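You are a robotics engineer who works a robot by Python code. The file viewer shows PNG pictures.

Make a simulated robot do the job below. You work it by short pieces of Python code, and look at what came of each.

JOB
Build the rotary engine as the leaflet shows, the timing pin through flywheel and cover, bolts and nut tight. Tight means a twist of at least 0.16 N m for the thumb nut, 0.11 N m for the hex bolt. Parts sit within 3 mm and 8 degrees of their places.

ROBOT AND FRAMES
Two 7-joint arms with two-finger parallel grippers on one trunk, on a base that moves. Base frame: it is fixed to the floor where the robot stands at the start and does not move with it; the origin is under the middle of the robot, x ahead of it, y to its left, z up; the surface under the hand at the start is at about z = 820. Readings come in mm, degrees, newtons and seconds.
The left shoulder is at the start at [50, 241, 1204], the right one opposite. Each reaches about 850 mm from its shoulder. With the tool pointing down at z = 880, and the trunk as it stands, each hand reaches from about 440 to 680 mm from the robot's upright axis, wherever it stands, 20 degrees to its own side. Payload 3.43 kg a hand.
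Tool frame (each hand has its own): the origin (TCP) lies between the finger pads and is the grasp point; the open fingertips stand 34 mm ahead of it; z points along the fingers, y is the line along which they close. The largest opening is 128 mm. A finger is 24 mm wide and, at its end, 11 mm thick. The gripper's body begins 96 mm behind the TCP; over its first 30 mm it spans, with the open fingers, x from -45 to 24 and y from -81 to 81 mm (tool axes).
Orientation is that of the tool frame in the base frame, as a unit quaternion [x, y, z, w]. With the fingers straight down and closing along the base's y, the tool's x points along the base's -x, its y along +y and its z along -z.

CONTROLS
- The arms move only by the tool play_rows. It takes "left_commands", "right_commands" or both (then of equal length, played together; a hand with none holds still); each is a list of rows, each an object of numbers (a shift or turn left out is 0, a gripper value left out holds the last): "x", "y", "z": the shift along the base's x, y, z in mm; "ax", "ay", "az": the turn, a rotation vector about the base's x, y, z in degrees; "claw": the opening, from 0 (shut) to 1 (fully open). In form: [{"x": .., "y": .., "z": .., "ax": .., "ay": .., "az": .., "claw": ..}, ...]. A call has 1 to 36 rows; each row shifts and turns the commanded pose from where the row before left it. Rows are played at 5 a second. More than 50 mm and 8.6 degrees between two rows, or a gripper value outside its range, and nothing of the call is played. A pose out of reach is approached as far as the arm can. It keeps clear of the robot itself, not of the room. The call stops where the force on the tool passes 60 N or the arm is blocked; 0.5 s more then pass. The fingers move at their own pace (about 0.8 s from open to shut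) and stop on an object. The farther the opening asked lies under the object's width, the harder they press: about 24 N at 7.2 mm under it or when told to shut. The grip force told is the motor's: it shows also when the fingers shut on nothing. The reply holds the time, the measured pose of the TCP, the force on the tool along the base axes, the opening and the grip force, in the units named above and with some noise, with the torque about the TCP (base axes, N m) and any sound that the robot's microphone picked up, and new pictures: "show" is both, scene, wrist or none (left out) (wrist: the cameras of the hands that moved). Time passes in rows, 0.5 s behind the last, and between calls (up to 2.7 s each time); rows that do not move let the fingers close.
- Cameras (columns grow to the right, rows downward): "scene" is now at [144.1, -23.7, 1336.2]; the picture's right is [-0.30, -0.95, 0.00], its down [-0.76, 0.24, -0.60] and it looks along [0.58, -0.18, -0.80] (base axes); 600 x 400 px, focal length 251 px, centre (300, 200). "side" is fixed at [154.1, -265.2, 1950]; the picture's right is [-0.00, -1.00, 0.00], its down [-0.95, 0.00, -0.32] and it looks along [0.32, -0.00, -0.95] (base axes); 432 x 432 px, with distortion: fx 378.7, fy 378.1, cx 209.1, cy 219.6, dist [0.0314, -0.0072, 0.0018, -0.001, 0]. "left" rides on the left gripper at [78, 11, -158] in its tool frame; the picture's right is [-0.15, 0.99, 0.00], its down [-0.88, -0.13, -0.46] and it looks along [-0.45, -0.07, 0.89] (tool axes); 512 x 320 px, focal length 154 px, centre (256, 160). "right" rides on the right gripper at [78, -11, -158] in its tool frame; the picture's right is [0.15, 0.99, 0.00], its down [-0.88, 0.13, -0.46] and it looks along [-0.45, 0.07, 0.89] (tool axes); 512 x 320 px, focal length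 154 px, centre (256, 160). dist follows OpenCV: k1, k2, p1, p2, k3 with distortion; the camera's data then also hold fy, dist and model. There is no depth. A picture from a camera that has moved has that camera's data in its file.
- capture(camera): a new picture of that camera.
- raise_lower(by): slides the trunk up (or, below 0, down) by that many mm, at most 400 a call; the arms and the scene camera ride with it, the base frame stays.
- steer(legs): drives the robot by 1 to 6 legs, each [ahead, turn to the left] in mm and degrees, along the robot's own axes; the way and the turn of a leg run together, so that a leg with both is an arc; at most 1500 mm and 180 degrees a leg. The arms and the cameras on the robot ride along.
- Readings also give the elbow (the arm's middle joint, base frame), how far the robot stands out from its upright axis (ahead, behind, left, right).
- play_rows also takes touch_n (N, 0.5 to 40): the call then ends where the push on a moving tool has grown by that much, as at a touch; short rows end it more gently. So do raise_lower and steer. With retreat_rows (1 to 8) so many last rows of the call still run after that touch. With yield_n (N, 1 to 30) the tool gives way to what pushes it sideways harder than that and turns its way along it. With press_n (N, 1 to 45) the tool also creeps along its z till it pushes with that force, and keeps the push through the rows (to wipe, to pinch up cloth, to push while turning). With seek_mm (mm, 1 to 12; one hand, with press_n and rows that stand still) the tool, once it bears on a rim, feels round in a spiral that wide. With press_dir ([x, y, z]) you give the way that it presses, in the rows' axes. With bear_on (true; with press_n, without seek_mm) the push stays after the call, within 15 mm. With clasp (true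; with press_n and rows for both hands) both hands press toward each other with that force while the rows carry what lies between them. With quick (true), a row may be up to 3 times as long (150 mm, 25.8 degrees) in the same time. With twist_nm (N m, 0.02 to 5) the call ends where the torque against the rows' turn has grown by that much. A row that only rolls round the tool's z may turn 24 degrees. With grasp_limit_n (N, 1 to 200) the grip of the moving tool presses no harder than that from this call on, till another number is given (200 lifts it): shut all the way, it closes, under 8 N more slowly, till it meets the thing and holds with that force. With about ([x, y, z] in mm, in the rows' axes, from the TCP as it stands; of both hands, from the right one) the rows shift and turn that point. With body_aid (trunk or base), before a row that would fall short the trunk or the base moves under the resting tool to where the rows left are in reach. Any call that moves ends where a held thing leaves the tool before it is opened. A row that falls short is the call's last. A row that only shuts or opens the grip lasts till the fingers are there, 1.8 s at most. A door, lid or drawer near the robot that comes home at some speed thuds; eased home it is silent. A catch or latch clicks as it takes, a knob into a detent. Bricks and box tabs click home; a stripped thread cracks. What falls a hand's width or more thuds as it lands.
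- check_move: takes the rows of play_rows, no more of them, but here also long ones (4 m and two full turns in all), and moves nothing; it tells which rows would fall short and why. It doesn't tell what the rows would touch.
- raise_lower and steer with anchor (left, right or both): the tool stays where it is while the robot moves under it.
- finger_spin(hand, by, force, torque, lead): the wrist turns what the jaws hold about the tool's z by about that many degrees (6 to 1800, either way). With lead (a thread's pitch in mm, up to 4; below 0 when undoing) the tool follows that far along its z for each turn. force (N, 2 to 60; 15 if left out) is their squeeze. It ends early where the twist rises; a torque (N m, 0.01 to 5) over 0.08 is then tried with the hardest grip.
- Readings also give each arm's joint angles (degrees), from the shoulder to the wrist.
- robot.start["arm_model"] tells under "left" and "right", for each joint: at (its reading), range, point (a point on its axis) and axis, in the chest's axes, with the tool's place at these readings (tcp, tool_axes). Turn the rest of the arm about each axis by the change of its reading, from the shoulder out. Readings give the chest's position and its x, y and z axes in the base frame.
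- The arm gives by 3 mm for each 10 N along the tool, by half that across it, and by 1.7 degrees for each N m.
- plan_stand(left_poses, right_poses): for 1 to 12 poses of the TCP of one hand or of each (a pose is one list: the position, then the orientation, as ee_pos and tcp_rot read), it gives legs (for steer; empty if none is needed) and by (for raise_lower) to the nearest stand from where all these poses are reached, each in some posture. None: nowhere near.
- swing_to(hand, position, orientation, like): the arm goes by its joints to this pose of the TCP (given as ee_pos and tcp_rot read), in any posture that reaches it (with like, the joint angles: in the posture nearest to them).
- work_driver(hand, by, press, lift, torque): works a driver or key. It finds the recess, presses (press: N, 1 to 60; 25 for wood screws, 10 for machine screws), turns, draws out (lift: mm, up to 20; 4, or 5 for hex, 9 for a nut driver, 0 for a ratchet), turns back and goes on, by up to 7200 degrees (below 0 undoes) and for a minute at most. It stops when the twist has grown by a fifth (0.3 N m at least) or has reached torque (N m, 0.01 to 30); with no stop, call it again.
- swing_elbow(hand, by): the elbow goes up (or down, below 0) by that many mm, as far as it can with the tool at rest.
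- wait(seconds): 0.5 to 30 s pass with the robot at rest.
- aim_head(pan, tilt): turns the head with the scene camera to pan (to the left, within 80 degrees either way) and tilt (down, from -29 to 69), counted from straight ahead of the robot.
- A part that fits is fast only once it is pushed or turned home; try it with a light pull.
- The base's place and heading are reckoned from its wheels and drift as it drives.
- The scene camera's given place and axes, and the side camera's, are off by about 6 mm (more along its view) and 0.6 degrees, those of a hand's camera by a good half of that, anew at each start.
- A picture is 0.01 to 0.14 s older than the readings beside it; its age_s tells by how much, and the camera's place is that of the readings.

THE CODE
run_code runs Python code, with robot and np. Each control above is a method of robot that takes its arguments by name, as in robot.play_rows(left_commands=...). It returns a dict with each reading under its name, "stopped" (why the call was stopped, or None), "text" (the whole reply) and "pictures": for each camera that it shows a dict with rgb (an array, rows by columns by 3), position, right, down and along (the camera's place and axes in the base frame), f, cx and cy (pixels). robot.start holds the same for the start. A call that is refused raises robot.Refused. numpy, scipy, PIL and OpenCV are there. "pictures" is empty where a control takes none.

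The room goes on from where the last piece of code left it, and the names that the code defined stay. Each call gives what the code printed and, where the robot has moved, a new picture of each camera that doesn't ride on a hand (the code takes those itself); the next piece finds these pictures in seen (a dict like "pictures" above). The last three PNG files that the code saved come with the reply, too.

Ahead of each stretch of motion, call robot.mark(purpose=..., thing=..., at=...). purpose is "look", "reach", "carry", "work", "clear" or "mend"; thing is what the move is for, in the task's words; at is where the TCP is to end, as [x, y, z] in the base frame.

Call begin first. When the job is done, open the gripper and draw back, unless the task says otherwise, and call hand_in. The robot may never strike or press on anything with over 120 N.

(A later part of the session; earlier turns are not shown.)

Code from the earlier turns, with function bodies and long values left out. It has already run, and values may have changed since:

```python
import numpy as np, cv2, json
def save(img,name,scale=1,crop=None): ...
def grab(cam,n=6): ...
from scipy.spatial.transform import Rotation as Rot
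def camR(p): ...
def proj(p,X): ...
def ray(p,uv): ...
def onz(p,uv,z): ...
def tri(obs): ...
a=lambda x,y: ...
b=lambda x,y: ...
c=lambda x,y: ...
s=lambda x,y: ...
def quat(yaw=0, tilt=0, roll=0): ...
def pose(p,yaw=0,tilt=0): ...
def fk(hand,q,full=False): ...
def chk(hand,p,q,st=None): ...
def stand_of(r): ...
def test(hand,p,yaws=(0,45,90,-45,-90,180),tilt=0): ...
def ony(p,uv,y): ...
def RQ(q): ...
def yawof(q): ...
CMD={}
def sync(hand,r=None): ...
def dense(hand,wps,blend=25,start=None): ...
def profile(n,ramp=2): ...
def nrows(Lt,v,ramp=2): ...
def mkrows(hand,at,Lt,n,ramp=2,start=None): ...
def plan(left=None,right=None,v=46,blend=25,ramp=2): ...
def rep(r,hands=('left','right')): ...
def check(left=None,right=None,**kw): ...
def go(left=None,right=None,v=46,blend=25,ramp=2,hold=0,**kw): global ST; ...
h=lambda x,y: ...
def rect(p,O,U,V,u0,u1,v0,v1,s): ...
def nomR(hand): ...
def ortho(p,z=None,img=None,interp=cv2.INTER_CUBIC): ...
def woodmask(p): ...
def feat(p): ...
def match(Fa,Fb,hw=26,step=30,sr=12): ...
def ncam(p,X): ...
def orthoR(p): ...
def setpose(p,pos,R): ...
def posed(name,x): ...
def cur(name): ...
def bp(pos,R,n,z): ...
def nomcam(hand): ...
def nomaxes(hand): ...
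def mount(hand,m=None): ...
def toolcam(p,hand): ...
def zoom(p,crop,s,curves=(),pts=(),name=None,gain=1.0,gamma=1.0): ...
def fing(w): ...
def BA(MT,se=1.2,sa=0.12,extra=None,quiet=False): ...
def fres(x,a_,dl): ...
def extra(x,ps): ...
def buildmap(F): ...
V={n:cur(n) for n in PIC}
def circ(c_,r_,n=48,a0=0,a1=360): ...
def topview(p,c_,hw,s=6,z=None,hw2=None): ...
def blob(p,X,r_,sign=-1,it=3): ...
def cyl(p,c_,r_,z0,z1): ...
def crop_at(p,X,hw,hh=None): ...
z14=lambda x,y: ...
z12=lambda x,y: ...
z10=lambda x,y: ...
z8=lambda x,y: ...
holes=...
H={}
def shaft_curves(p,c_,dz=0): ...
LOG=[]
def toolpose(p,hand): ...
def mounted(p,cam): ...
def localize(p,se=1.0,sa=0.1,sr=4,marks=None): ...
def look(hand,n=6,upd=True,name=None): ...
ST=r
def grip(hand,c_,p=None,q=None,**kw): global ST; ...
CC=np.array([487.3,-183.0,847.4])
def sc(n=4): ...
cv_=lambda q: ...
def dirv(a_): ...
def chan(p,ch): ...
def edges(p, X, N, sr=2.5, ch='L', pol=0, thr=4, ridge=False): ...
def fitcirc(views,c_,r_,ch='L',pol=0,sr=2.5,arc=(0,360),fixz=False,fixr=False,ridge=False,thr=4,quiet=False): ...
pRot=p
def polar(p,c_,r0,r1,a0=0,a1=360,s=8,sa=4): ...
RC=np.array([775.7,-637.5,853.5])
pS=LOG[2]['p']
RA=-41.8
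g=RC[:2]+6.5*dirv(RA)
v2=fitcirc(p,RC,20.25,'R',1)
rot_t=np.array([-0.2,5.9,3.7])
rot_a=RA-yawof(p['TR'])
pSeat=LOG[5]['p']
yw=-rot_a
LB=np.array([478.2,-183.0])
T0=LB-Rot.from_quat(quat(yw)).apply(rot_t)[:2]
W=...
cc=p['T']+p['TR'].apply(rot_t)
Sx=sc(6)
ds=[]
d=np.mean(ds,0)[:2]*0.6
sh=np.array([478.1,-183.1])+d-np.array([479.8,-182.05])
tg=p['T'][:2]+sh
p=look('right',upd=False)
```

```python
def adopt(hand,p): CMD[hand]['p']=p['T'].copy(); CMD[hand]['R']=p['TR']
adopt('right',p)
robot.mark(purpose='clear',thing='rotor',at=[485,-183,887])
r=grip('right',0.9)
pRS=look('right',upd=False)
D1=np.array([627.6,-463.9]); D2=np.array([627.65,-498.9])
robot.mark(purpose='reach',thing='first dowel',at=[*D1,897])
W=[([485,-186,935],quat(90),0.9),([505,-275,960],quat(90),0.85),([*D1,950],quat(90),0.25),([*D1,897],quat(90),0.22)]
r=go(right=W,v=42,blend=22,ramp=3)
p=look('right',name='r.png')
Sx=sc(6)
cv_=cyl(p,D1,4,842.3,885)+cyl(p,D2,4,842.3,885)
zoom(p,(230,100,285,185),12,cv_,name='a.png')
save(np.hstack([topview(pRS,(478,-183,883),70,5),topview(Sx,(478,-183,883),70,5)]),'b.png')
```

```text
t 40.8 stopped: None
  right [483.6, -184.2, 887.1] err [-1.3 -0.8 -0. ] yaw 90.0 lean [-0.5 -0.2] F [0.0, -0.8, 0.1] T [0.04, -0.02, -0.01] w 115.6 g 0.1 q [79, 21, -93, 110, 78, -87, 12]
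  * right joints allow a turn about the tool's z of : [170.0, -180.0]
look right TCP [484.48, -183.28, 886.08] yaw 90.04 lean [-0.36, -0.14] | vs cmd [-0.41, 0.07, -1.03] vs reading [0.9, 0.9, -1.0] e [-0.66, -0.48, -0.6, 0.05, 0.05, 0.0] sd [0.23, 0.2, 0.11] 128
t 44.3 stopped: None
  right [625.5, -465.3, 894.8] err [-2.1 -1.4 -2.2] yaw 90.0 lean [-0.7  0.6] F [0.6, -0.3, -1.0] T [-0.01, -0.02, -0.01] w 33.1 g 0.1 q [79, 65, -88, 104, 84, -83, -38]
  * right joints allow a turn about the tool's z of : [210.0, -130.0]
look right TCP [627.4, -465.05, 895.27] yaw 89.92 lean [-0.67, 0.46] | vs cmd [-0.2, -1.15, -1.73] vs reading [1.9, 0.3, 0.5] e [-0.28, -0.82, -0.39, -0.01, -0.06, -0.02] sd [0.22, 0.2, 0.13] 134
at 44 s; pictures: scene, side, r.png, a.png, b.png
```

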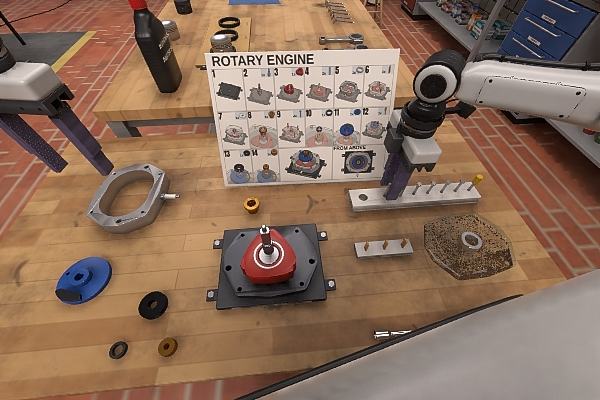

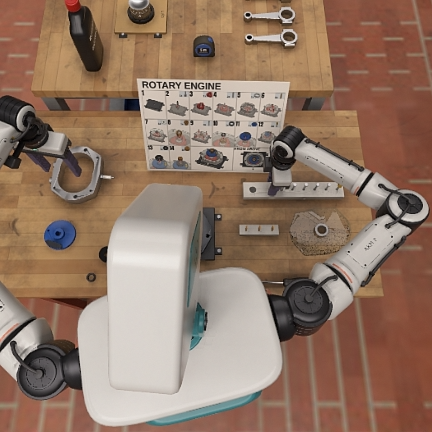

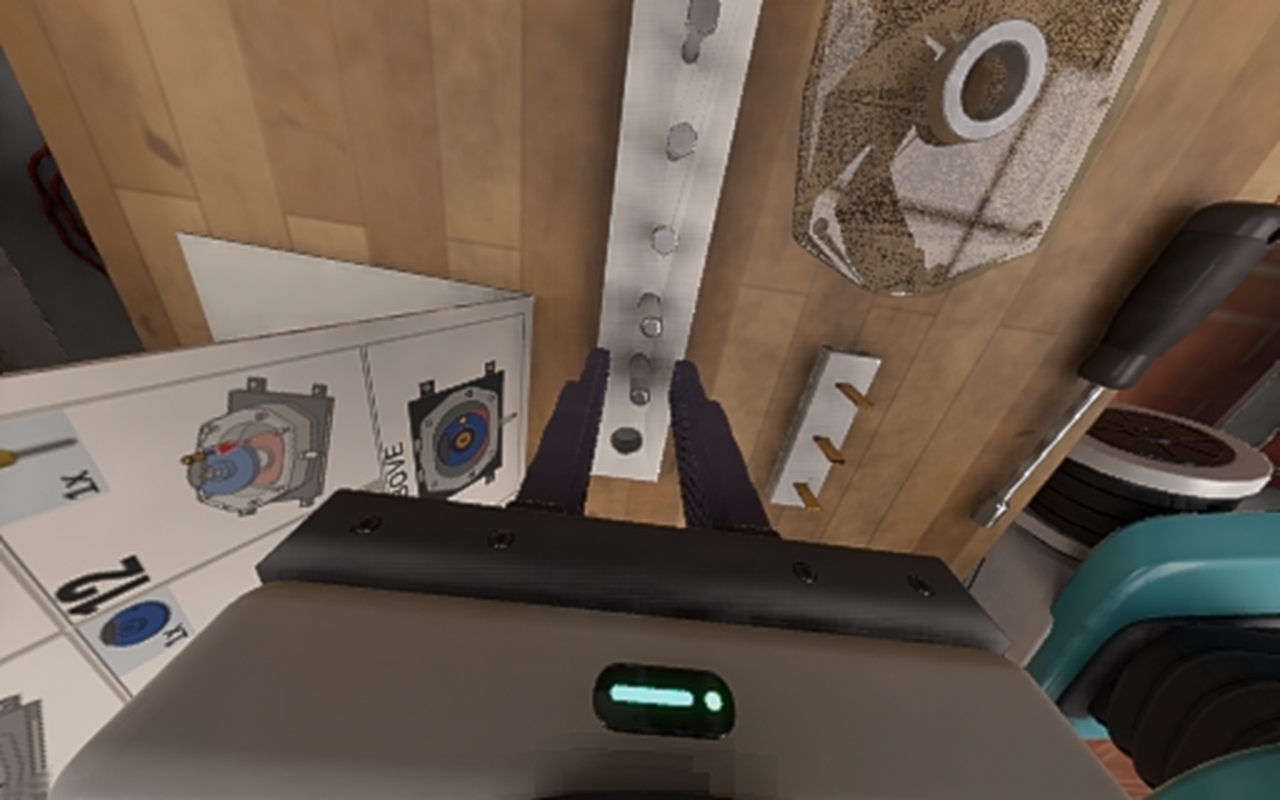

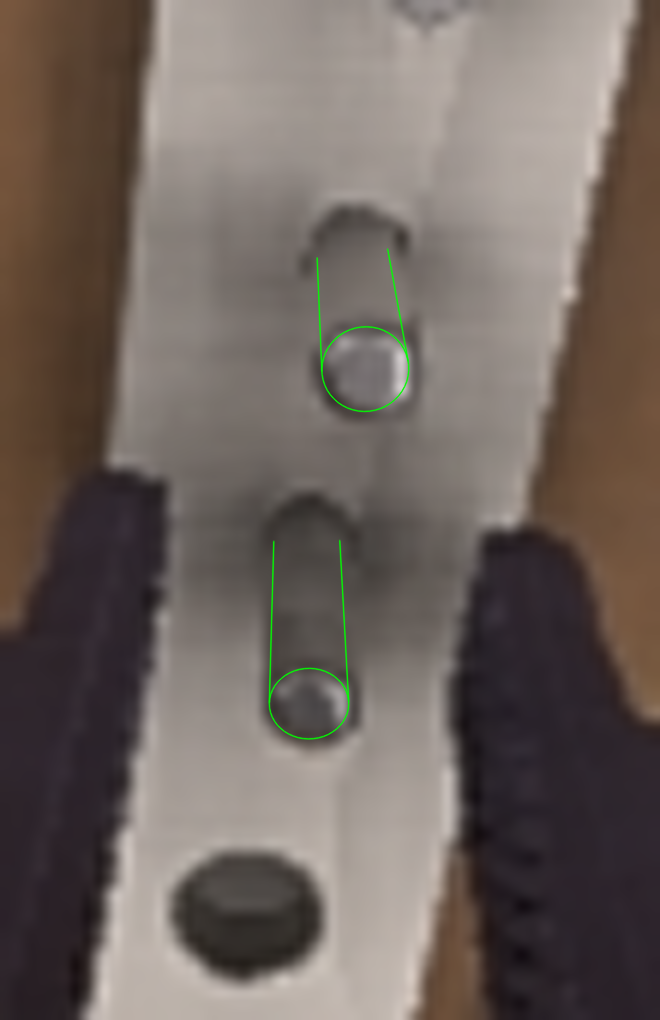

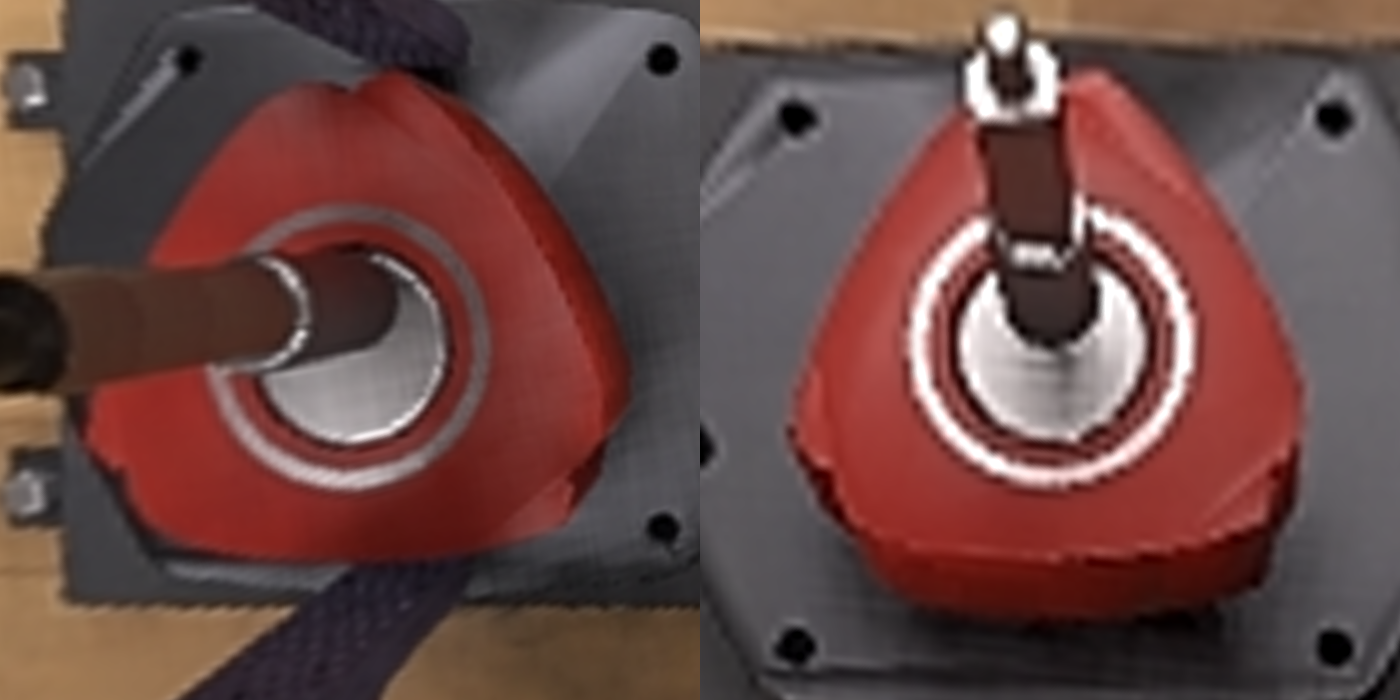

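```python
def look(hand,n=6,upd=True,name=None,gr=0.55):
    raw=grab(hand,n); p0=mounted(raw,hand); p,e,sd,nm=localize(p0); T,R=toolpose(p,hand); z=R.as_matrix()[:,2]
    print('look',hand,'TCP',np.round(T,2).tolist(),'yaw %.2f'%yawof(R),'lean',np.round(np.degrees(z[:2]),2).tolist(),'| vs cmd',np.round(T-CMD[hand]['p'],2).tolist(),'e',np.round(e[:3],1).tolist(),'sd',np.round(sd[:3],2).tolist(),nm)
    p['T']=T; p['TR']=R; LOG.append(dict(hand=hand,raw=raw,p=p,cmd=dict(CMD[hand]),st={k:v for k,v in ST.items() if k!='pictures'}))
    if upd:
        CMD[hand]['p']=T.copy(); CMD[hand]['R']=Rot.from_rotvec(gr*(R*CMD[hand]['R'].inv()).as_rotvec())*CMD[hand]['R']
    if name: save(p['rgb'],name,2.5)
    return p
def rep(r,hands=('left','right')):
    print('t',r['t'],'stopped:',r['stopped'])
    for h in hands:
        R=Rot.from_quat(r[h+'_tcp_rot']); z=R.as_matrix()[:,2]
        print(' ',h,r[h+'_ee_pos'],'yaw %.1f'%yawof(R),'lean',np.round(np.degrees(z[:2]),1),'F',r[h+'_wrist_force'],'T',r[h+'_wrist_torque'],'w',r[h+'_grip_width'],'g',r[h+'_grasp_force'],'q',np.round(r[h+'_joint angles']).astype(int).tolist())
    known={'t','stopped','text','pictures','trunk travel left (down, up)','robot x, y, heading','stands out','chest position','chest axes','head pan, tilt'}
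    for k,v in r.items():
        if k not in known and not k.startswith(('left_','right_','stopped in')) and 'joints allow' not in k: print('  *',k,':',v)
def totool(p,X): return p['TR'].inv().apply(np.asarray(X,float)-p['T'])
def toworld(p,x): return p['T']+p['TR'].apply(np.asarray(x,float))
CMD['right']['R']=Rot.from_rotvec(0.65*(p['TR']*Rot.from_quat(quat(90)).inv()).as_rotvec())*Rot.from_quat(quat(90))
r=grip('right',0,[627.6,-464.0,896],quat(90))
p=look('right')
pin_top=totool(p,[*D1,885]); pin_bot=totool(p,[*D1,825]); print(pin_top,pin_bot)
DL=np.array([473.2,-100.8]); DR=np.array([473.2,-265.25])
robot.mark(purpose='carry',thing='first dowel',at=[*DL,900])
W=[([*D1,950],quat(90)),([565,-250,965],None),([550,-140,965],None),([*DL,955],None),([*DL,932],None)]
check(right=W)
r=go(right=W,v=38,blend=20,ramp=3)
p=look('right',name='r.png')
Sx=sc(6)
def pincurves(q,p,top,bot,r_):
    A=toworld(p,top); B=toworld(p,bot); o=cyl(q,A,r_,A[2],A[2]); o2=cyl(q,B,r_,B[2],B[2])
    return [np.array([o[0][0],o2[0][0]]),np.array([o[1][0],o2[1][0]]),o[2],o2[2]]
pin_top[1]=pin_bot[1]=0
cv_=lambda q:pincurves(q,p,pin_top,pin_bot,4)+[circ([*DL,847.4],5.5)]
save(np.hstack([zoom(p,(236,110,276,170),15,cv_(p),gamma=0.6),zoom(Sx,crop_at(Sx,[*DL,865],20,30),15,cv_(Sx),gamma=0.6)]),'a.png')
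```

```text
t 45.0 stopped: None
  right [626.7, -463.4, 896.2] yaw 89.8 lean [0.2 0.2] F [-0.3, 0.0, 0.3] T [0.01, 0.04, -0.02] w 8.9 g 24.2 q [79, 65, -88, 104, 83, -83, -38]
look right TCP [627.78, -463.64, 896.69] yaw 89.84 lean [0.14, 0.1] | vs cmd [0.18, 0.36, 0.69] e [1.2, -0.8, -0.0] sd [0.2, 0.2, 0.12] 146
[ 0.3  0.2 11.7] [ 0.4  0.3 71.7]
rows 13
every row is in reach
t 48.9 stopped: None
  right [471.1, -102.1, 931.7] yaw 90.3 lean [-0.2 -0. ] F [0.2, 0.4, 0.3] T [-0.03, 0.0, -0.02] w 8.9 g 24.2 q [83, 6, -90, 98, 83, -91, 14]
look right TCP [472.38, -101.16, 931.7] yaw 90.37 lean [-0.19, 0.07] | vs cmd [-0.82, -0.36, -0.3] e [0.9, 1.0, -0.7] sd [0.15, 0.17, 0.1] 237
at 49 s; pictures: scene, side, r.png, a.png
```

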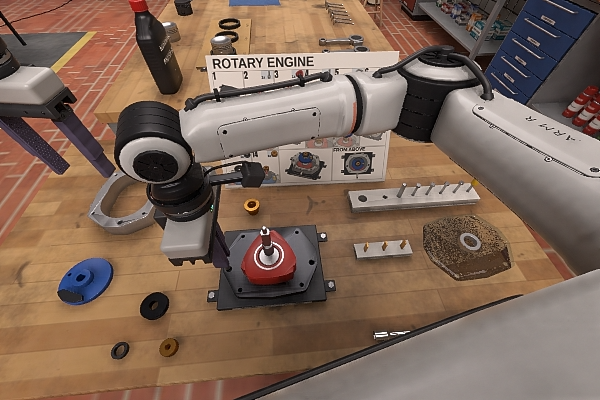

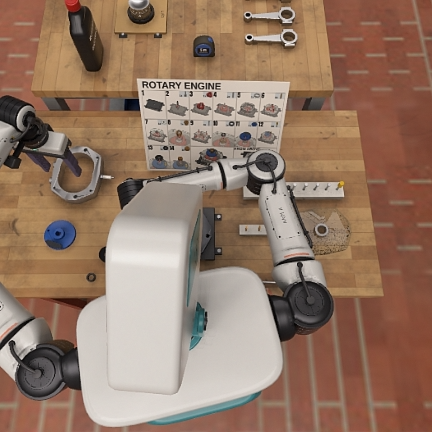

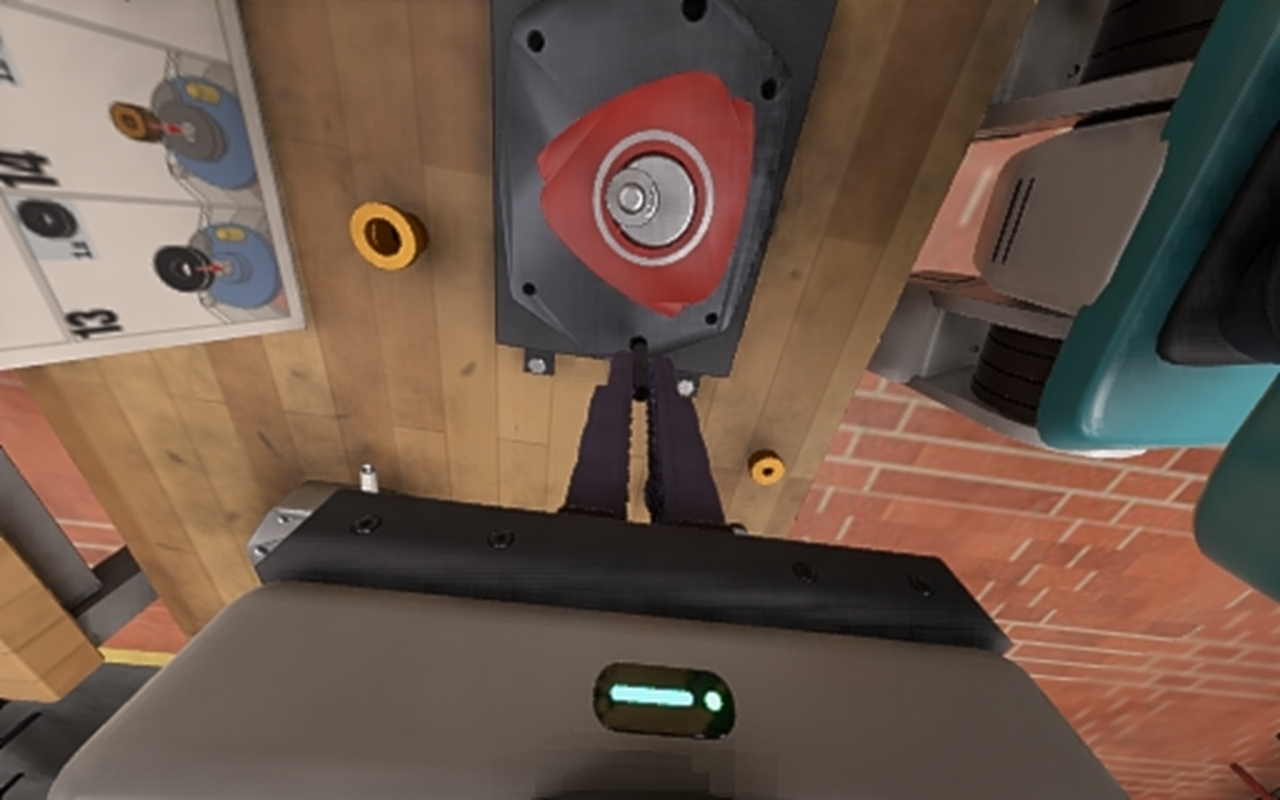

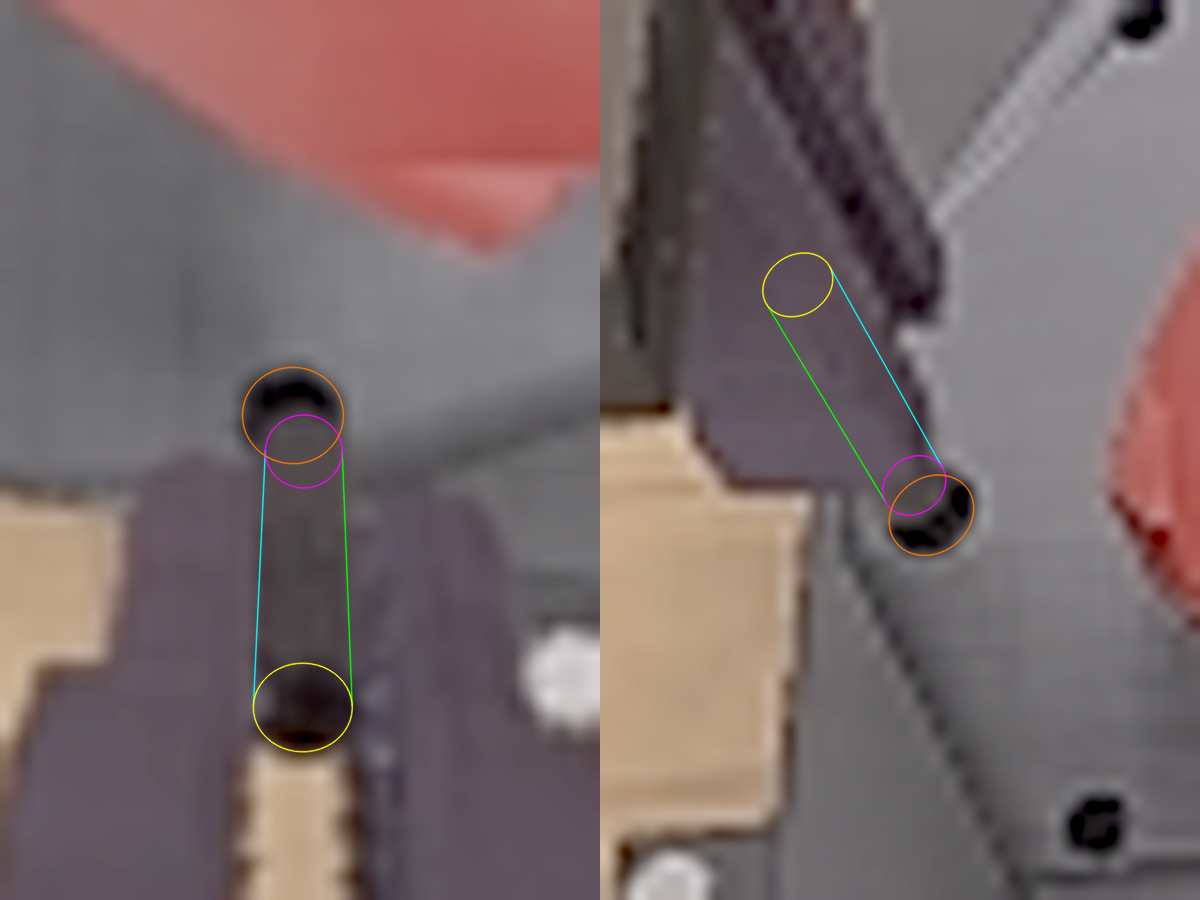

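```python
pTop=p
def insert(hand,p,pt_tool,target_xy,z_mid,z_end,v=4,touch=6,**kw):
    sh=np.array(target_xy)-toworld(p,pt_tool)[:2]; tg=p['T'][:2]+sh; print('shift',np.round(sh,2).tolist())
    return go(**{hand:[([*tg,z_mid],None),([*tg,z_end],None)]},v=v,ramp=1,blend=0,touch_n=touch,**kw)
r=insert('right',p,pin_bot,DL,927,890)
p=look('right',upd=False)
print('top',toworld(p,pin_top))
```

```text
shift [1.06, 0.67]
t 51.4 stopped: stopped in row 10 (right hand): the force on the tool changed by as much as was asked; the commanded pose now lies on the row's line, as far along as the tool got
  right [473.2, -99.9, 904.3] yaw 90.3 lean [-0.2 -0. ] F [0.2, -0.1, -0.3] T [-0.01, -0.02, 0.0] w 8.9 g 23.8 q [80, 6, -92, 97, 80, -88, 14]
look right TCP [473.61, -100.73, 904.52] yaw 90.38 lean [-0.17, 0.04] | vs cmd [0.41, -0.83, 0.22] e [-0.6, -0.2, 0.0] sd [0.14, 0.16, 0.1] 220
top [ 473.6 -101.   892.8]
at 51 s; pictures: scene, side
```

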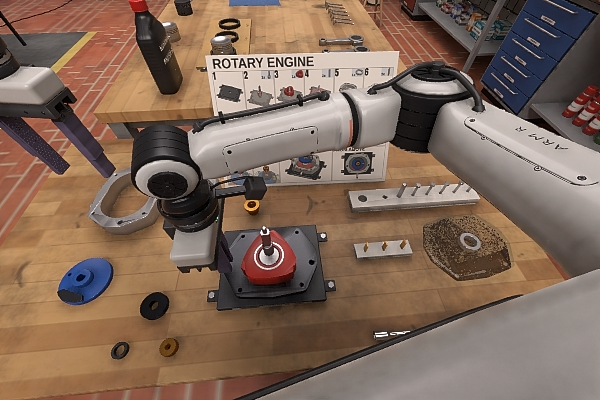

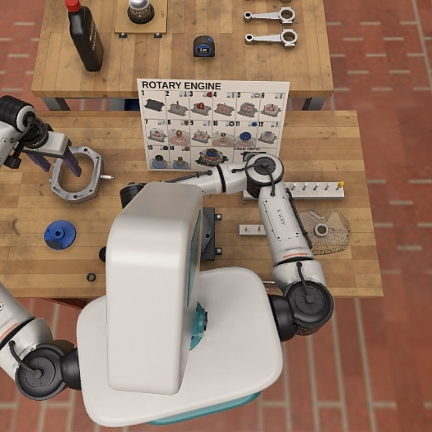

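```python
CMD['right']['p']=p['T'].copy()
robot.mark(purpose='work',thing='first dowel',at=[473.6,-100.7,903])
r=go(right=[(p['T']+[0,0,-7],None)],v=2,ramp=0,touch_n=14)
p=look('right',upd=False); print('top',toworld(p,pin_top))
zoom(p,(236,110,276,170),15,cv_(p),gamma=0.6,name='a.png')
```

```text
t 52.9 stopped: stopped in row 4 (right hand): the force on the tool changed by as much as was asked; the commanded pose now lies on the row's line, as far along as the tool got
  right [473.2, -99.7, 904.2] yaw 90.3 lean [-0.2 -0. ] F [0.1, -0.7, 1.1] T [-0.07, 0.02, -0.01] w 8.9 g 23.8 q [80, 6, -92, 97, 80, -89, 14]
look right TCP [473.7, -100.51, 904.41] yaw 90.36 lean [-0.2, 0.05] | vs cmd [0.5, -0.81, 0.21] e [-0.5, -0.1, 0.0] sd [0.14, 0.16, 0.1] 217
top [ 473.7 -100.8  892.7]
at 53 s; pictures: scene, side, a.png
```

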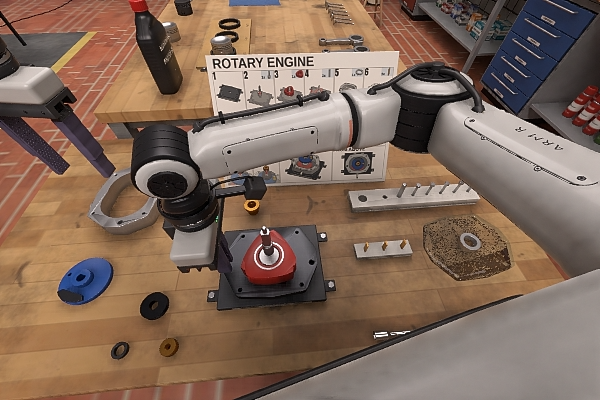

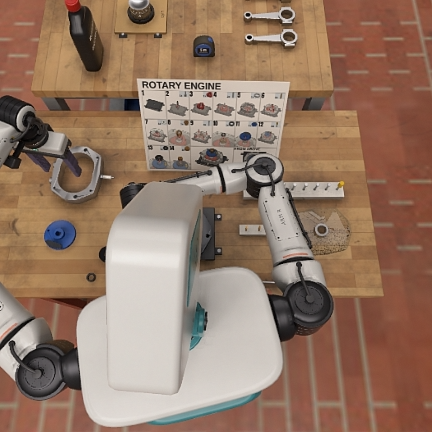

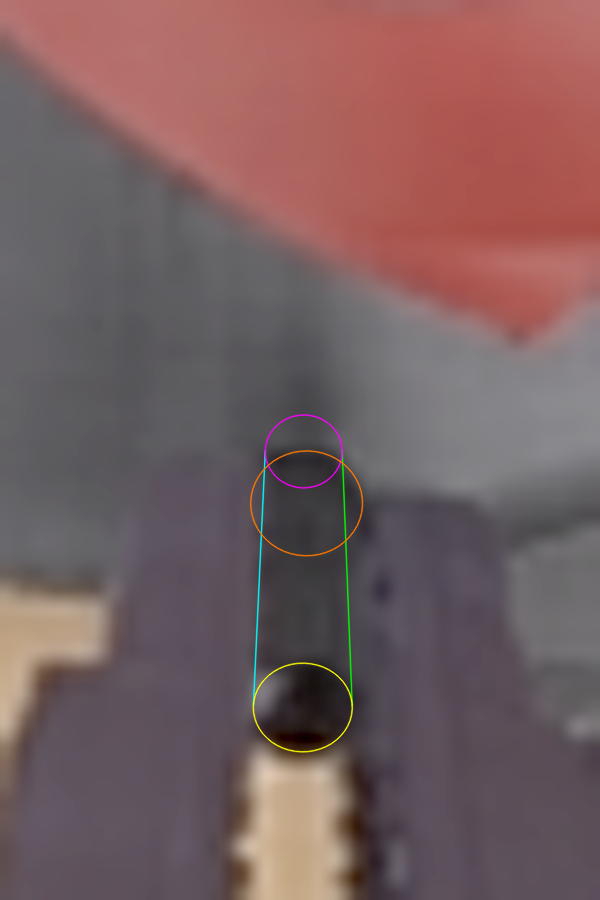

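```python
CMD['right']['p']=p['T'].copy(); CMD['right']['R']=Rot.from_rotvec(0.5*(p['TR']*Rot.from_quat(quat(90)).inv()).as_rotvec())*Rot.from_quat(quat(90))
robot.mark(purpose='clear',thing='first dowel',at=[473.6,-100.7,945])
r=grip('right',0.22)
robot.mark(purpose='reach',thing='second dowel',at=[*D2,896])
W=[([*DL,950],quat(90)),([550,-140,960],None),([*D2,955],None),([*D2,897],None)]
r=go(right=W,v=44,blend=22,ramp=3)
p=look('right')
a1=zoom(p,(236,110,276,170),12,cyl(p,D2,4.5,842.3,885))
assert np.linalg.norm(p['T'][:2]-D2)<4
r=grip('right',0,[*D2,896],quat(90))
p=look('right')
pin_top=totool(p,[*D2,885]); pin_bot=totool(p,[*D2,821]); print(pin_top,pin_bot); pin_top[1]=pin_bot[1]=0
assert 8<r['right_grip_width']<10
robot.mark(purpose='carry',thing='second dowel',at=[*DR,904])
W=[([*D2,955],quat(90)),([*DR,960],None),([*DR,932],None)]
r=go(right=W,v=38,blend=20,ramp=3)
p=look('right',name='r.png')
Sx=sc(6)
cv_=lambda q:pincurves(q,p,pin_top,pin_bot,4.5)+[circ([*DR,847.4],5.5)]
save(np.hstack([a1,zoom(p,(236,110,276,170),12,cv_(p),gamma=0.6),zoom(Sx,crop_at(Sx,[*DR,865],20,30),12,cv_(Sx),gamma=0.6)]),'a.png')
```

```text
t 53.7 stopped: None
  right [473.2, -99.7, 904.2] yaw 90.3 lean [-0.2 -0. ] F [0.2, -0.1, 0.7] T [0.03, 0.04, -0.01] w 28.8 g 0.1 q [80, 6, -92, 97, 80, -89, 14]
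t 57.3 stopped: None
  right [626.4, -498.7, 896.8] yaw 90.0 lean [-0.1 -0.1] F [-0.6, 0.0, 0.3] T [0.01, -0.03, -0.02] w 28.8 g 0.1 q [75, 69, -85, 103, 83, -82, -43]
look right TCP [627.4, -498.73, 895.91] yaw 89.86 lean [0.02, -0.12] | vs cmd [-0.25, 0.17, -1.09] e [-0.1, -1.8, -1.1] sd [0.23, 0.2, 0.11] 128
t 58.2 stopped: None
  right [626.9, -498.7, 896.9] yaw 90.0 lean [-0.1 -0.1] F [-1.7, -0.5, -0.8] T [-0.02, 0.07, 0.02] w 8.9 g 23.8 q [75, 69, -85, 103, 83, -82, -43]
look right TCP [628.02, -498.77, 895.92] yaw 89.88 lean [-0.02, -0.1] | vs cmd [0.37, 0.13, -0.08] e [-0.3, -0.2, 0.2] sd [0.22, 0.2, 0.11] 138
[ 0.1  0.4 10.9] [ 0.   0.3 74.9]
t 61.2 stopped: None
  right [472.7, -264.8, 931.7] yaw 90.0 lean [-0.1 -0.1] F [-0.3, 0.1, -0.8] T [-0.01, -0.01, 0.01] w 8.9 g 24.2 q [81, 37, -88, 126, 82, -92, 12]
look right TCP [472.85, -264.77, 931.83] yaw 89.87 lean [-0.13, -0.13] | vs cmd [-0.35, 0.48, -0.17] e [0.8, -0.3, -0.1] sd [0.22, 0.2, 0.1] 165
at 61 s; pictures: scene, side, r.png, a.png
```

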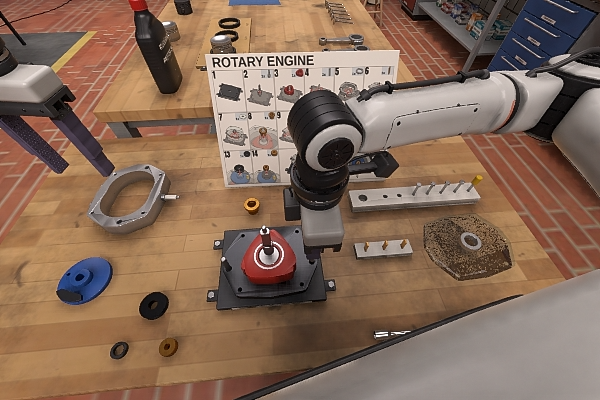

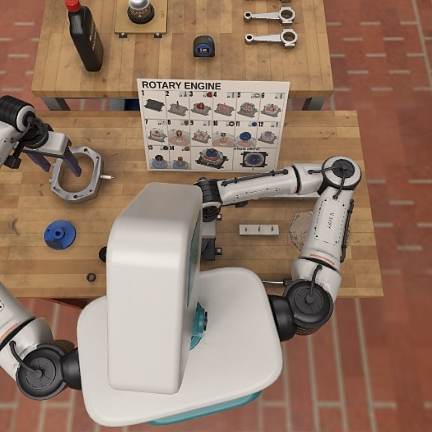

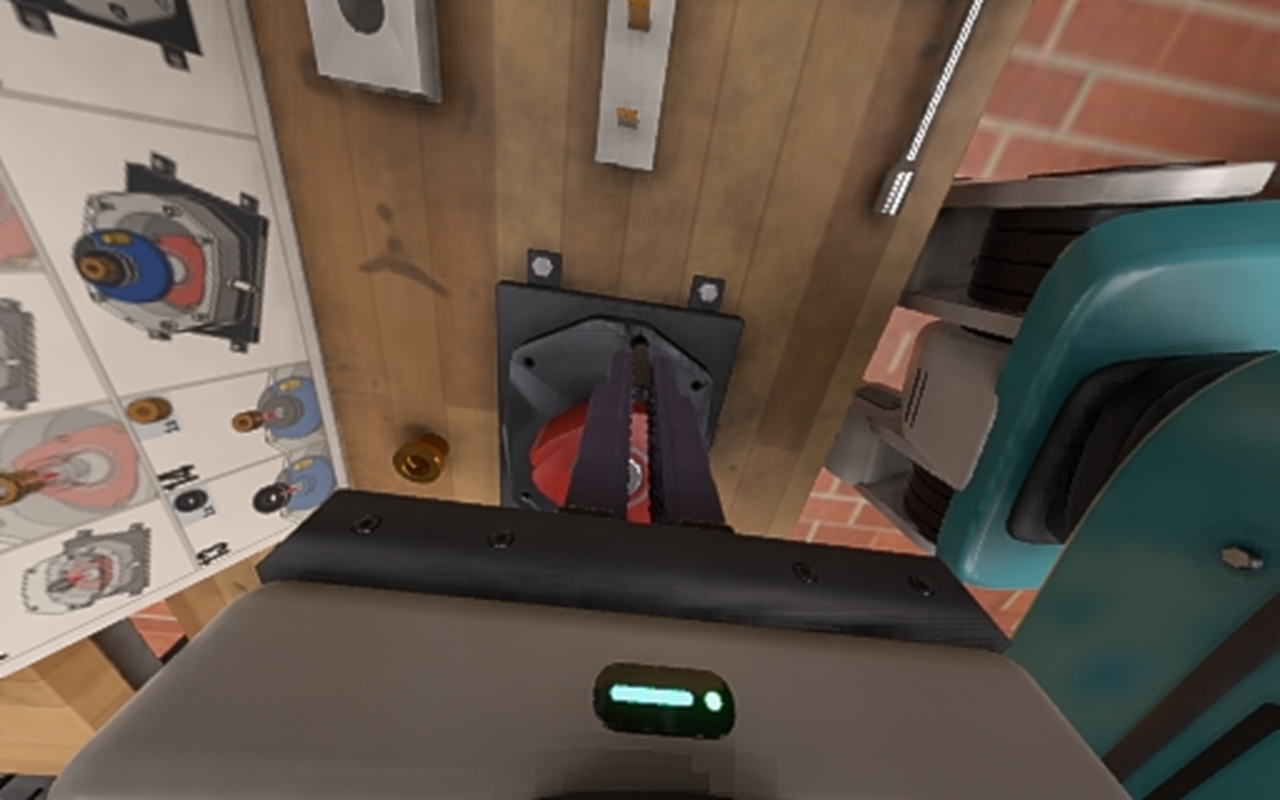

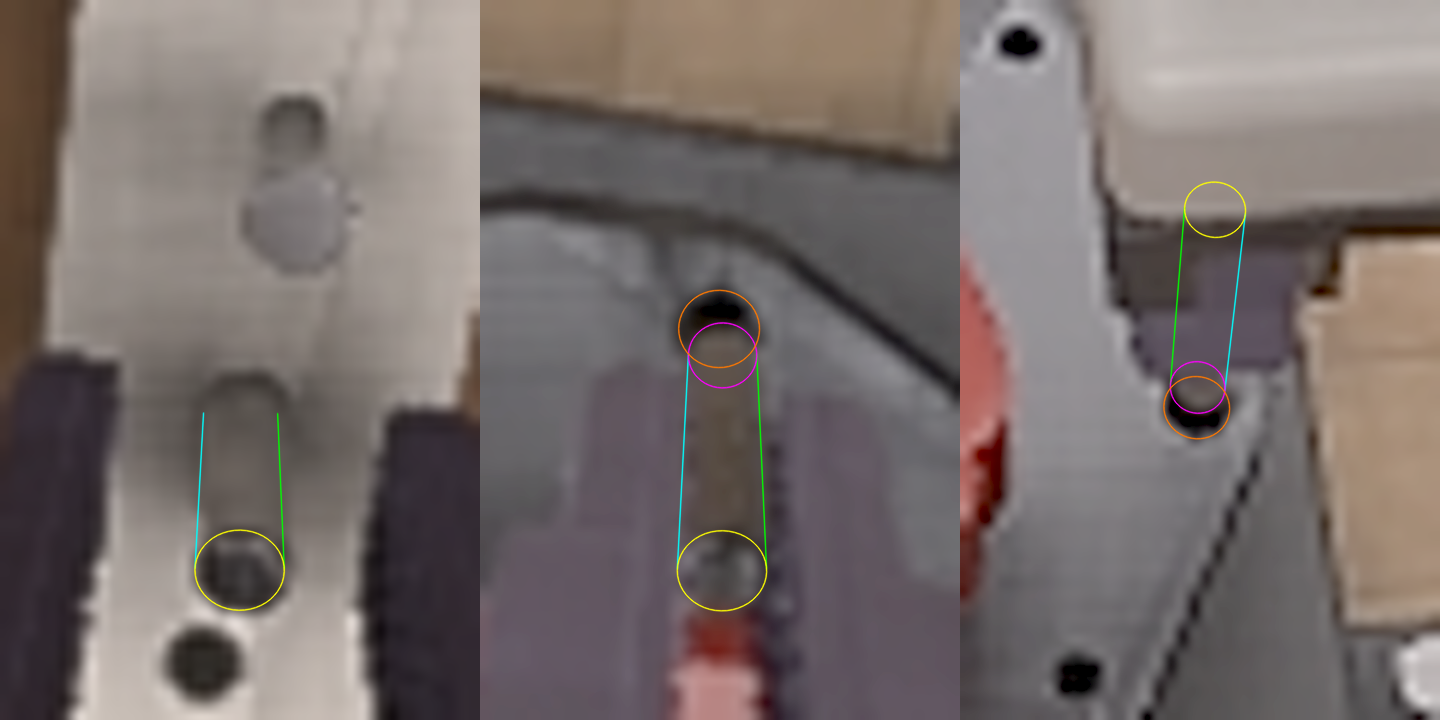

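```python
r=insert('right',p,pin_bot,DR,927,897,touch=12)
p=look('right',upd=False); print('top',toworld(p,pin_top))
# housing: holes seen in the earlier pictures
hz=854
hh={'dF':(690+115-143/3.5,165+100-469/3.5,5),'dN':(690+115-717/3.5,165+100-417/3.5,5),'bFR':(690+115-241/3.5,165+100-611/3.5,3),'bNR':(690+115-648/3.5,165+100-575/3.5,3),'bNL':(690+115-610/3.5,165+100-177/3.5,3)}
pL2=LOG[0]['p']
HH={}
for k,(x,y,r_) in hh.items():
    obs=[(q,blob(q,(x,y,hz),r_)) for q in (pL2,V['S2'],Sx,V['S0'])+((V['D0'],) if k in('dF','bFR') else ())]
    X,e=tri(obs); HH[k]=X; print(k,X,e)
```

```text
shift [0.52, -0.31]
t 63.9 stopped: stopped in row 10 (right hand): the force on the tool changed by as much as was asked; the commanded pose now lies on the row's line, as far along as the tool got
  right [472.5, -266.2, 902.6] yaw 90.0 lean [-0.1 -0.1] F [-0.1, -0.7, 1.9] T [0.03, 0.01, 0.01] w 8.9 g 24.8 q [78, 37, -91, 125, 77, -89, 11]
look right TCP [473.61, -265.21, 903.79] yaw 89.87 lean [-0.03, -0.14] | vs cmd [1.11, 0.99, 1.19] e [0.2, 0.4, 0.2] sd [0.22, 0.24, 0.11] 153
top [ 473.6 -265.4  892.9]
dF [764.3 132.  852.6] [[0.6, -0.2], [-0.4, 0.1], [-0.4, 0.1], [1.6, -0.2], [-0.3, -0.2]]
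dN [599.8 145.6 853.4] [[-0.1, 0.1], [0.0, -0.1], [0.0, -0.0], [-0.2, 0.2]]
bFR [736.   89.8 852.9] [[-0.1, 0.1], [0.0, 0.1], [-0.0, -0.0], [0.0, 0.1], [-0.1, -0.0]]
bNR [619.4  99.8 853.9] [[-0.4, 0.1], [0.3, -0.0], [0.3, -0.1], [-0.8, 0.2]]
bNL [629.4 214.3 853.5] [[-0.0, 0.1], [0.0, 0.0], [-0.1, 0.1], [0.1, -0.0]]
at 64 s; pictures: scene, side
```

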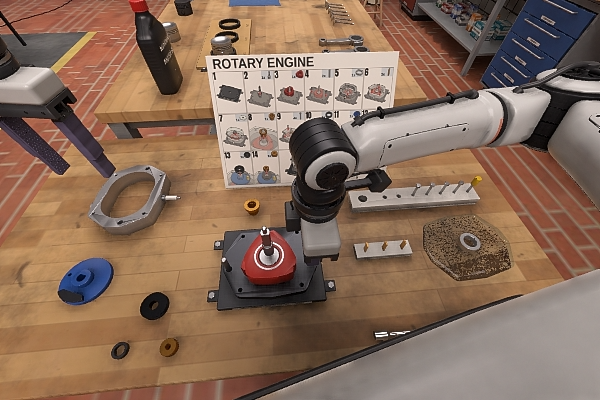

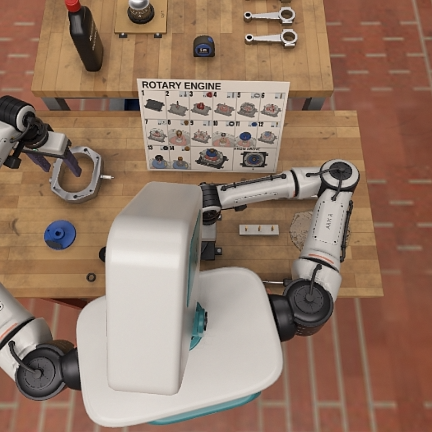

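```python
CMD['right']['p']=p['T'].copy(); CMD['right']['R']=Rot.from_rotvec(0.5*(p['TR']*Rot.from_quat(quat(90)).inv()).as_rotvec())*Rot.from_quat(quat(90))
f1=lambda x,y:(300+x/10,90+y/10); f2=lambda x,y:(452+(x-600)/10,105+y/10)
for a_,b_ in [((450,257),(1135,342)),((353,498),(1115,560)),((262,708),(1100,752))]:
    print('top',tri([(pS,f1(*a_)),(pRot,f2(*b_))]))
for a_,b_ in [((375,218),(897,282)),((290,446),(897,485)),((212,647),(893,664))]:
    print('foot',tri([(pS,f1(*a_)),(pRot,f2(*b_))]))
HM={'DL':(-14.1,82.2),'DR':(-14.1,-82.2),'FL':(57.2,58.4),'FR':(57.2,-58.4),'NL':(-57.5,58.3),'NR':(-57.5,-58.3)}
A_=np.array([HM[k] for k in('DL','DR','NR','NL','FL')]); B_=np.array([HH[k][:2] for k in('dN','dF','bFR','bNR','bNL')])
def fit2d(A_,B_):
    a0,b0=A_.mean(0),B_.mean(0); Hm=(A_-a0).T@(B_-b0); th=np.arctan2(Hm[0,1]-Hm[1,0],Hm[0,0]+Hm[1,1]); R=np.array([[np.cos(th),-np.sin(th)],[np.sin(th),np.cos(th)]]); t=b0-R@a0
    return t,np.degrees(th),(A_@R.T+t-B_)
hc,ha,e=fit2d(A_,B_); print(hc,ha,e)
def local(p,c_,ang,x0,x1,y0,y1,s):
    return rect(p,np.array(c_,float),np.r_[dirv(ang-90),0],np.r_[dirv(ang),0],-y1,-y0,x0,x1,s)
def epi(R=62,e=8.7,n=120):
    a_=np.linspace(0,2*np.pi,n+1); return np.stack([R*np.cos(a_)-e*np.cos(3*a_),R*np.sin(a_)-e*np.sin(3*a_)],1)
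im=local(pL2,[*hc,853.8],ha,-90,90,-110,110,6)
cv2.polylines(im,[np.round(np.stack([(110-epi()[:,1])*6,(90-epi()[:,0])*6],1)).astype(np.int32)],True,(0,255,0),1)
for k,(x,y) in HM.items(): cv2.circle(im,(int((110-y)*6),int((90-x)*6)),30 if k[0]=='D' else 18,(0,255,255),1)
im[540,::4]=(255,0,0)
save(im,'a.png')
```

```text
top (array([ 497. , -463.5,  858.2]), [[0.1, -0.0], [-0.2, 0.1]])
top (array([ 497.1, -423.7,  858.3]), [[-0.1, 0.0], [0.2, -0.1]])
top (array([ 498. , -383.9,  858.8]), [[-0.0, 0.0], [0.1, -0.0]])
foot (array([ 497.9, -465. ,  834.2]), [[0.2, -0.0], [-0.3, 0.1]])
foot (array([ 497.6, -424.8,  834.2]), [[0.0, -0.0], [-0.1, 0.0]])
foot (array([ 497.5, -383.9,  833.5]), [[-0.0, 0.0], [0.0, -0.0]])
[682.9 152.4] 85.1637319433899 [[-0.  -0.3]
 [-0.7 -0.5]
 [ 0.1  0.5]
 [ 0.6  0.3]
 [ 0.1  0. ]]
at 64 s; pictures: a.png
```

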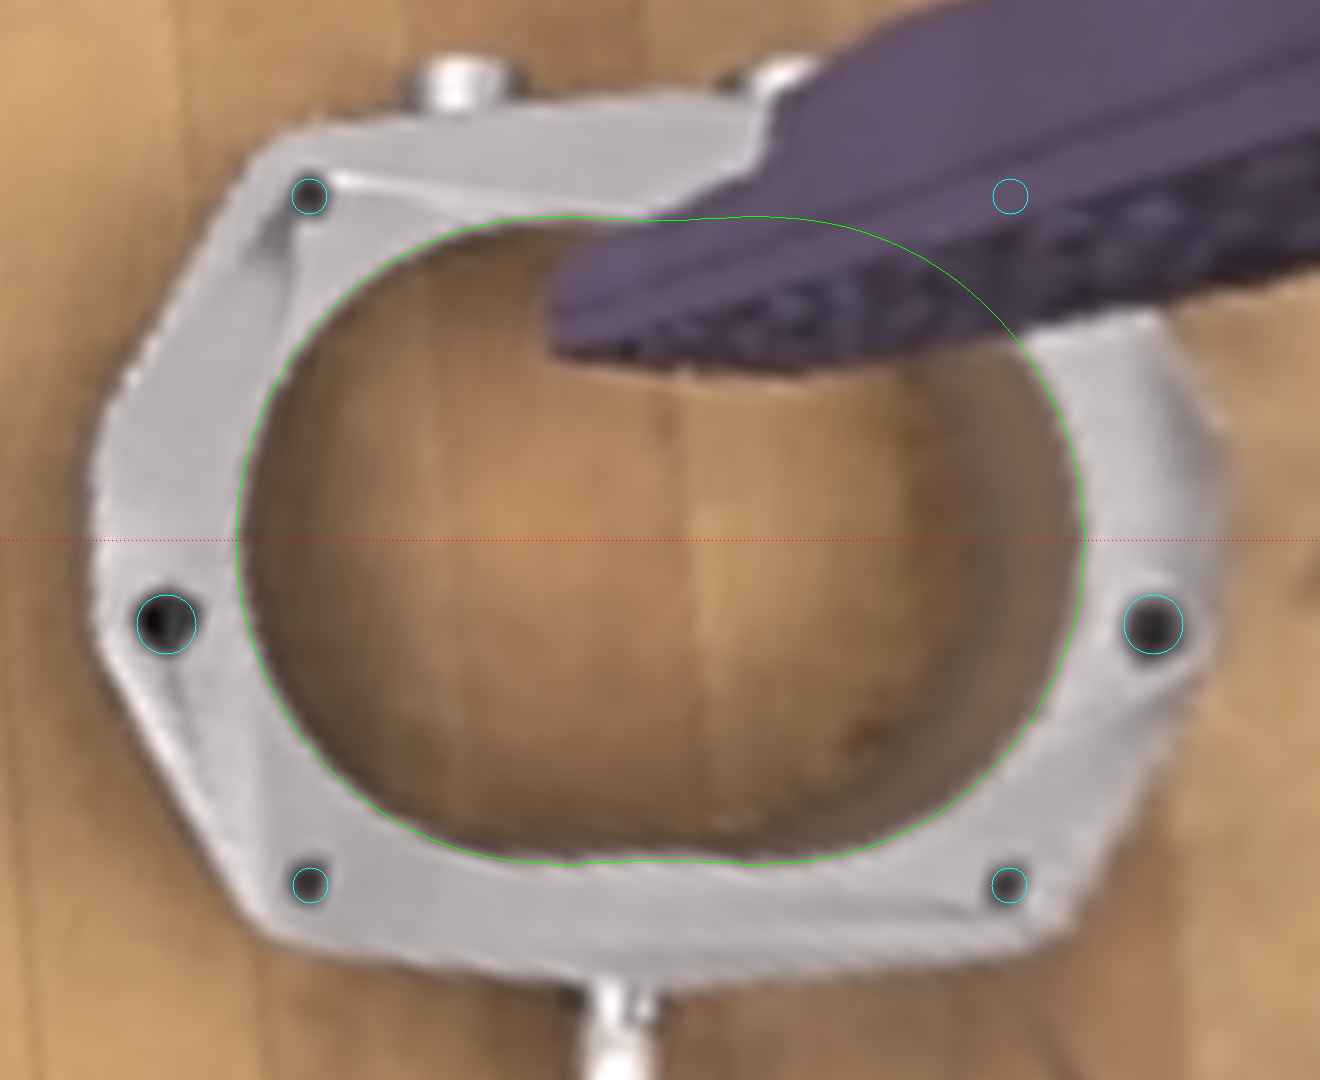

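```python
robot.mark(purpose='clear',thing='second dowel',at=[473.6,-265.2,945])
r=grip('right',0.2)
G=hc+82.3*dirv(ha+90)
SE=[np.array([497.7,-383.9]),np.array([497.4,-424.2]),np.array([497.4,-464.2])]
WL=[([*G,960],quat(ha-15),0.42),([*G,898],quat(ha),0.36)]
WR=[([*DR,950],quat(90)),([490,-370,960],quat(20)),([*SE[0],925],quat(0),0.16)]
check(left=WL,right=WR)
robot.mark(purpose='reach',thing='housing',at=[*G,856])
r=go(left=WL,right=WR,v=46,blend=22)
pl=look('left',name='l.png'); pr=look('right',name='r.png')
def holefit(q,hc,ha,z,keys=HM):
    A_=[];B_=[]
    for k in keys:
        X=np.r_[hc+HM[k][0]*dirv(ha)+HM[k][1]*dirv(ha+90),z]; u=blob(q,X,5 if k[0]=='D' else 3.2); A_.append(HM[k]); B_.append(onz(q,u,z)[:2])
    return fit2d(np.array(A_),np.array(B_))
print(holefit(pl,hc,ha,853.8,['DR','FL','FR','NL','NR']))
```

```text
t 64.7 stopped: None
  right [472.5, -266.3, 902.6] yaw 90.0 lean [-0.1 -0.1] F [-0.2, -0.2, 0.4] T [-0.02, 0.01, -0.01] w 25.6 g 0.0 q [78, 37, -91, 125, 77, -89, 11]
rows 15
every row is in reach
t 68.1 stopped: None
  left [600.5, 155.3, 897.3] yaw 85.2 lean [0.1 0.2] F [-0.5, -0.5, -0.7] T [-0.01, -0.01, 0.04] w 46.0 g 0.0 q [85, 41, -95, 76, -92, 81, -71]
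  right [498.2, -384.5, 925.9] yaw 0.3 lean [0.1 0. ] F [-0.3, 0.6, -0.3] T [0.0, 0.01, 0.0] w 20.3 g 0.1 q [77, 63, -85, 132, 81, -89, 82]
look left TCP [600.99, 158.09, 896.49] yaw 85.26 lean [0.09, 0.16] | vs cmd [0.13, -1.3, -1.51] e [0.9, 0.5, 0.2] sd [0.1, 0.14, 0.06] 231
look right TCP [497.58, -384.37, 924.73] yaw 0.28 lean [0.02, -0.03] | vs cmd [-0.12, -0.47, -0.27] e [-0.4, 0.5, -0.2] sd [0.1, 0.1, 0.06] 266
(array([682.4, 151.8]), np.float64(84.91034833024376), array([[-0.2,  0.2],
       [ 0.1,  0.4],
       [ 0.3,  0.4],
       [-0.4, -0.6],
       [ 0.2, -0.4]]))
at 68 s; pictures: scene, side, l.png, r.png
```

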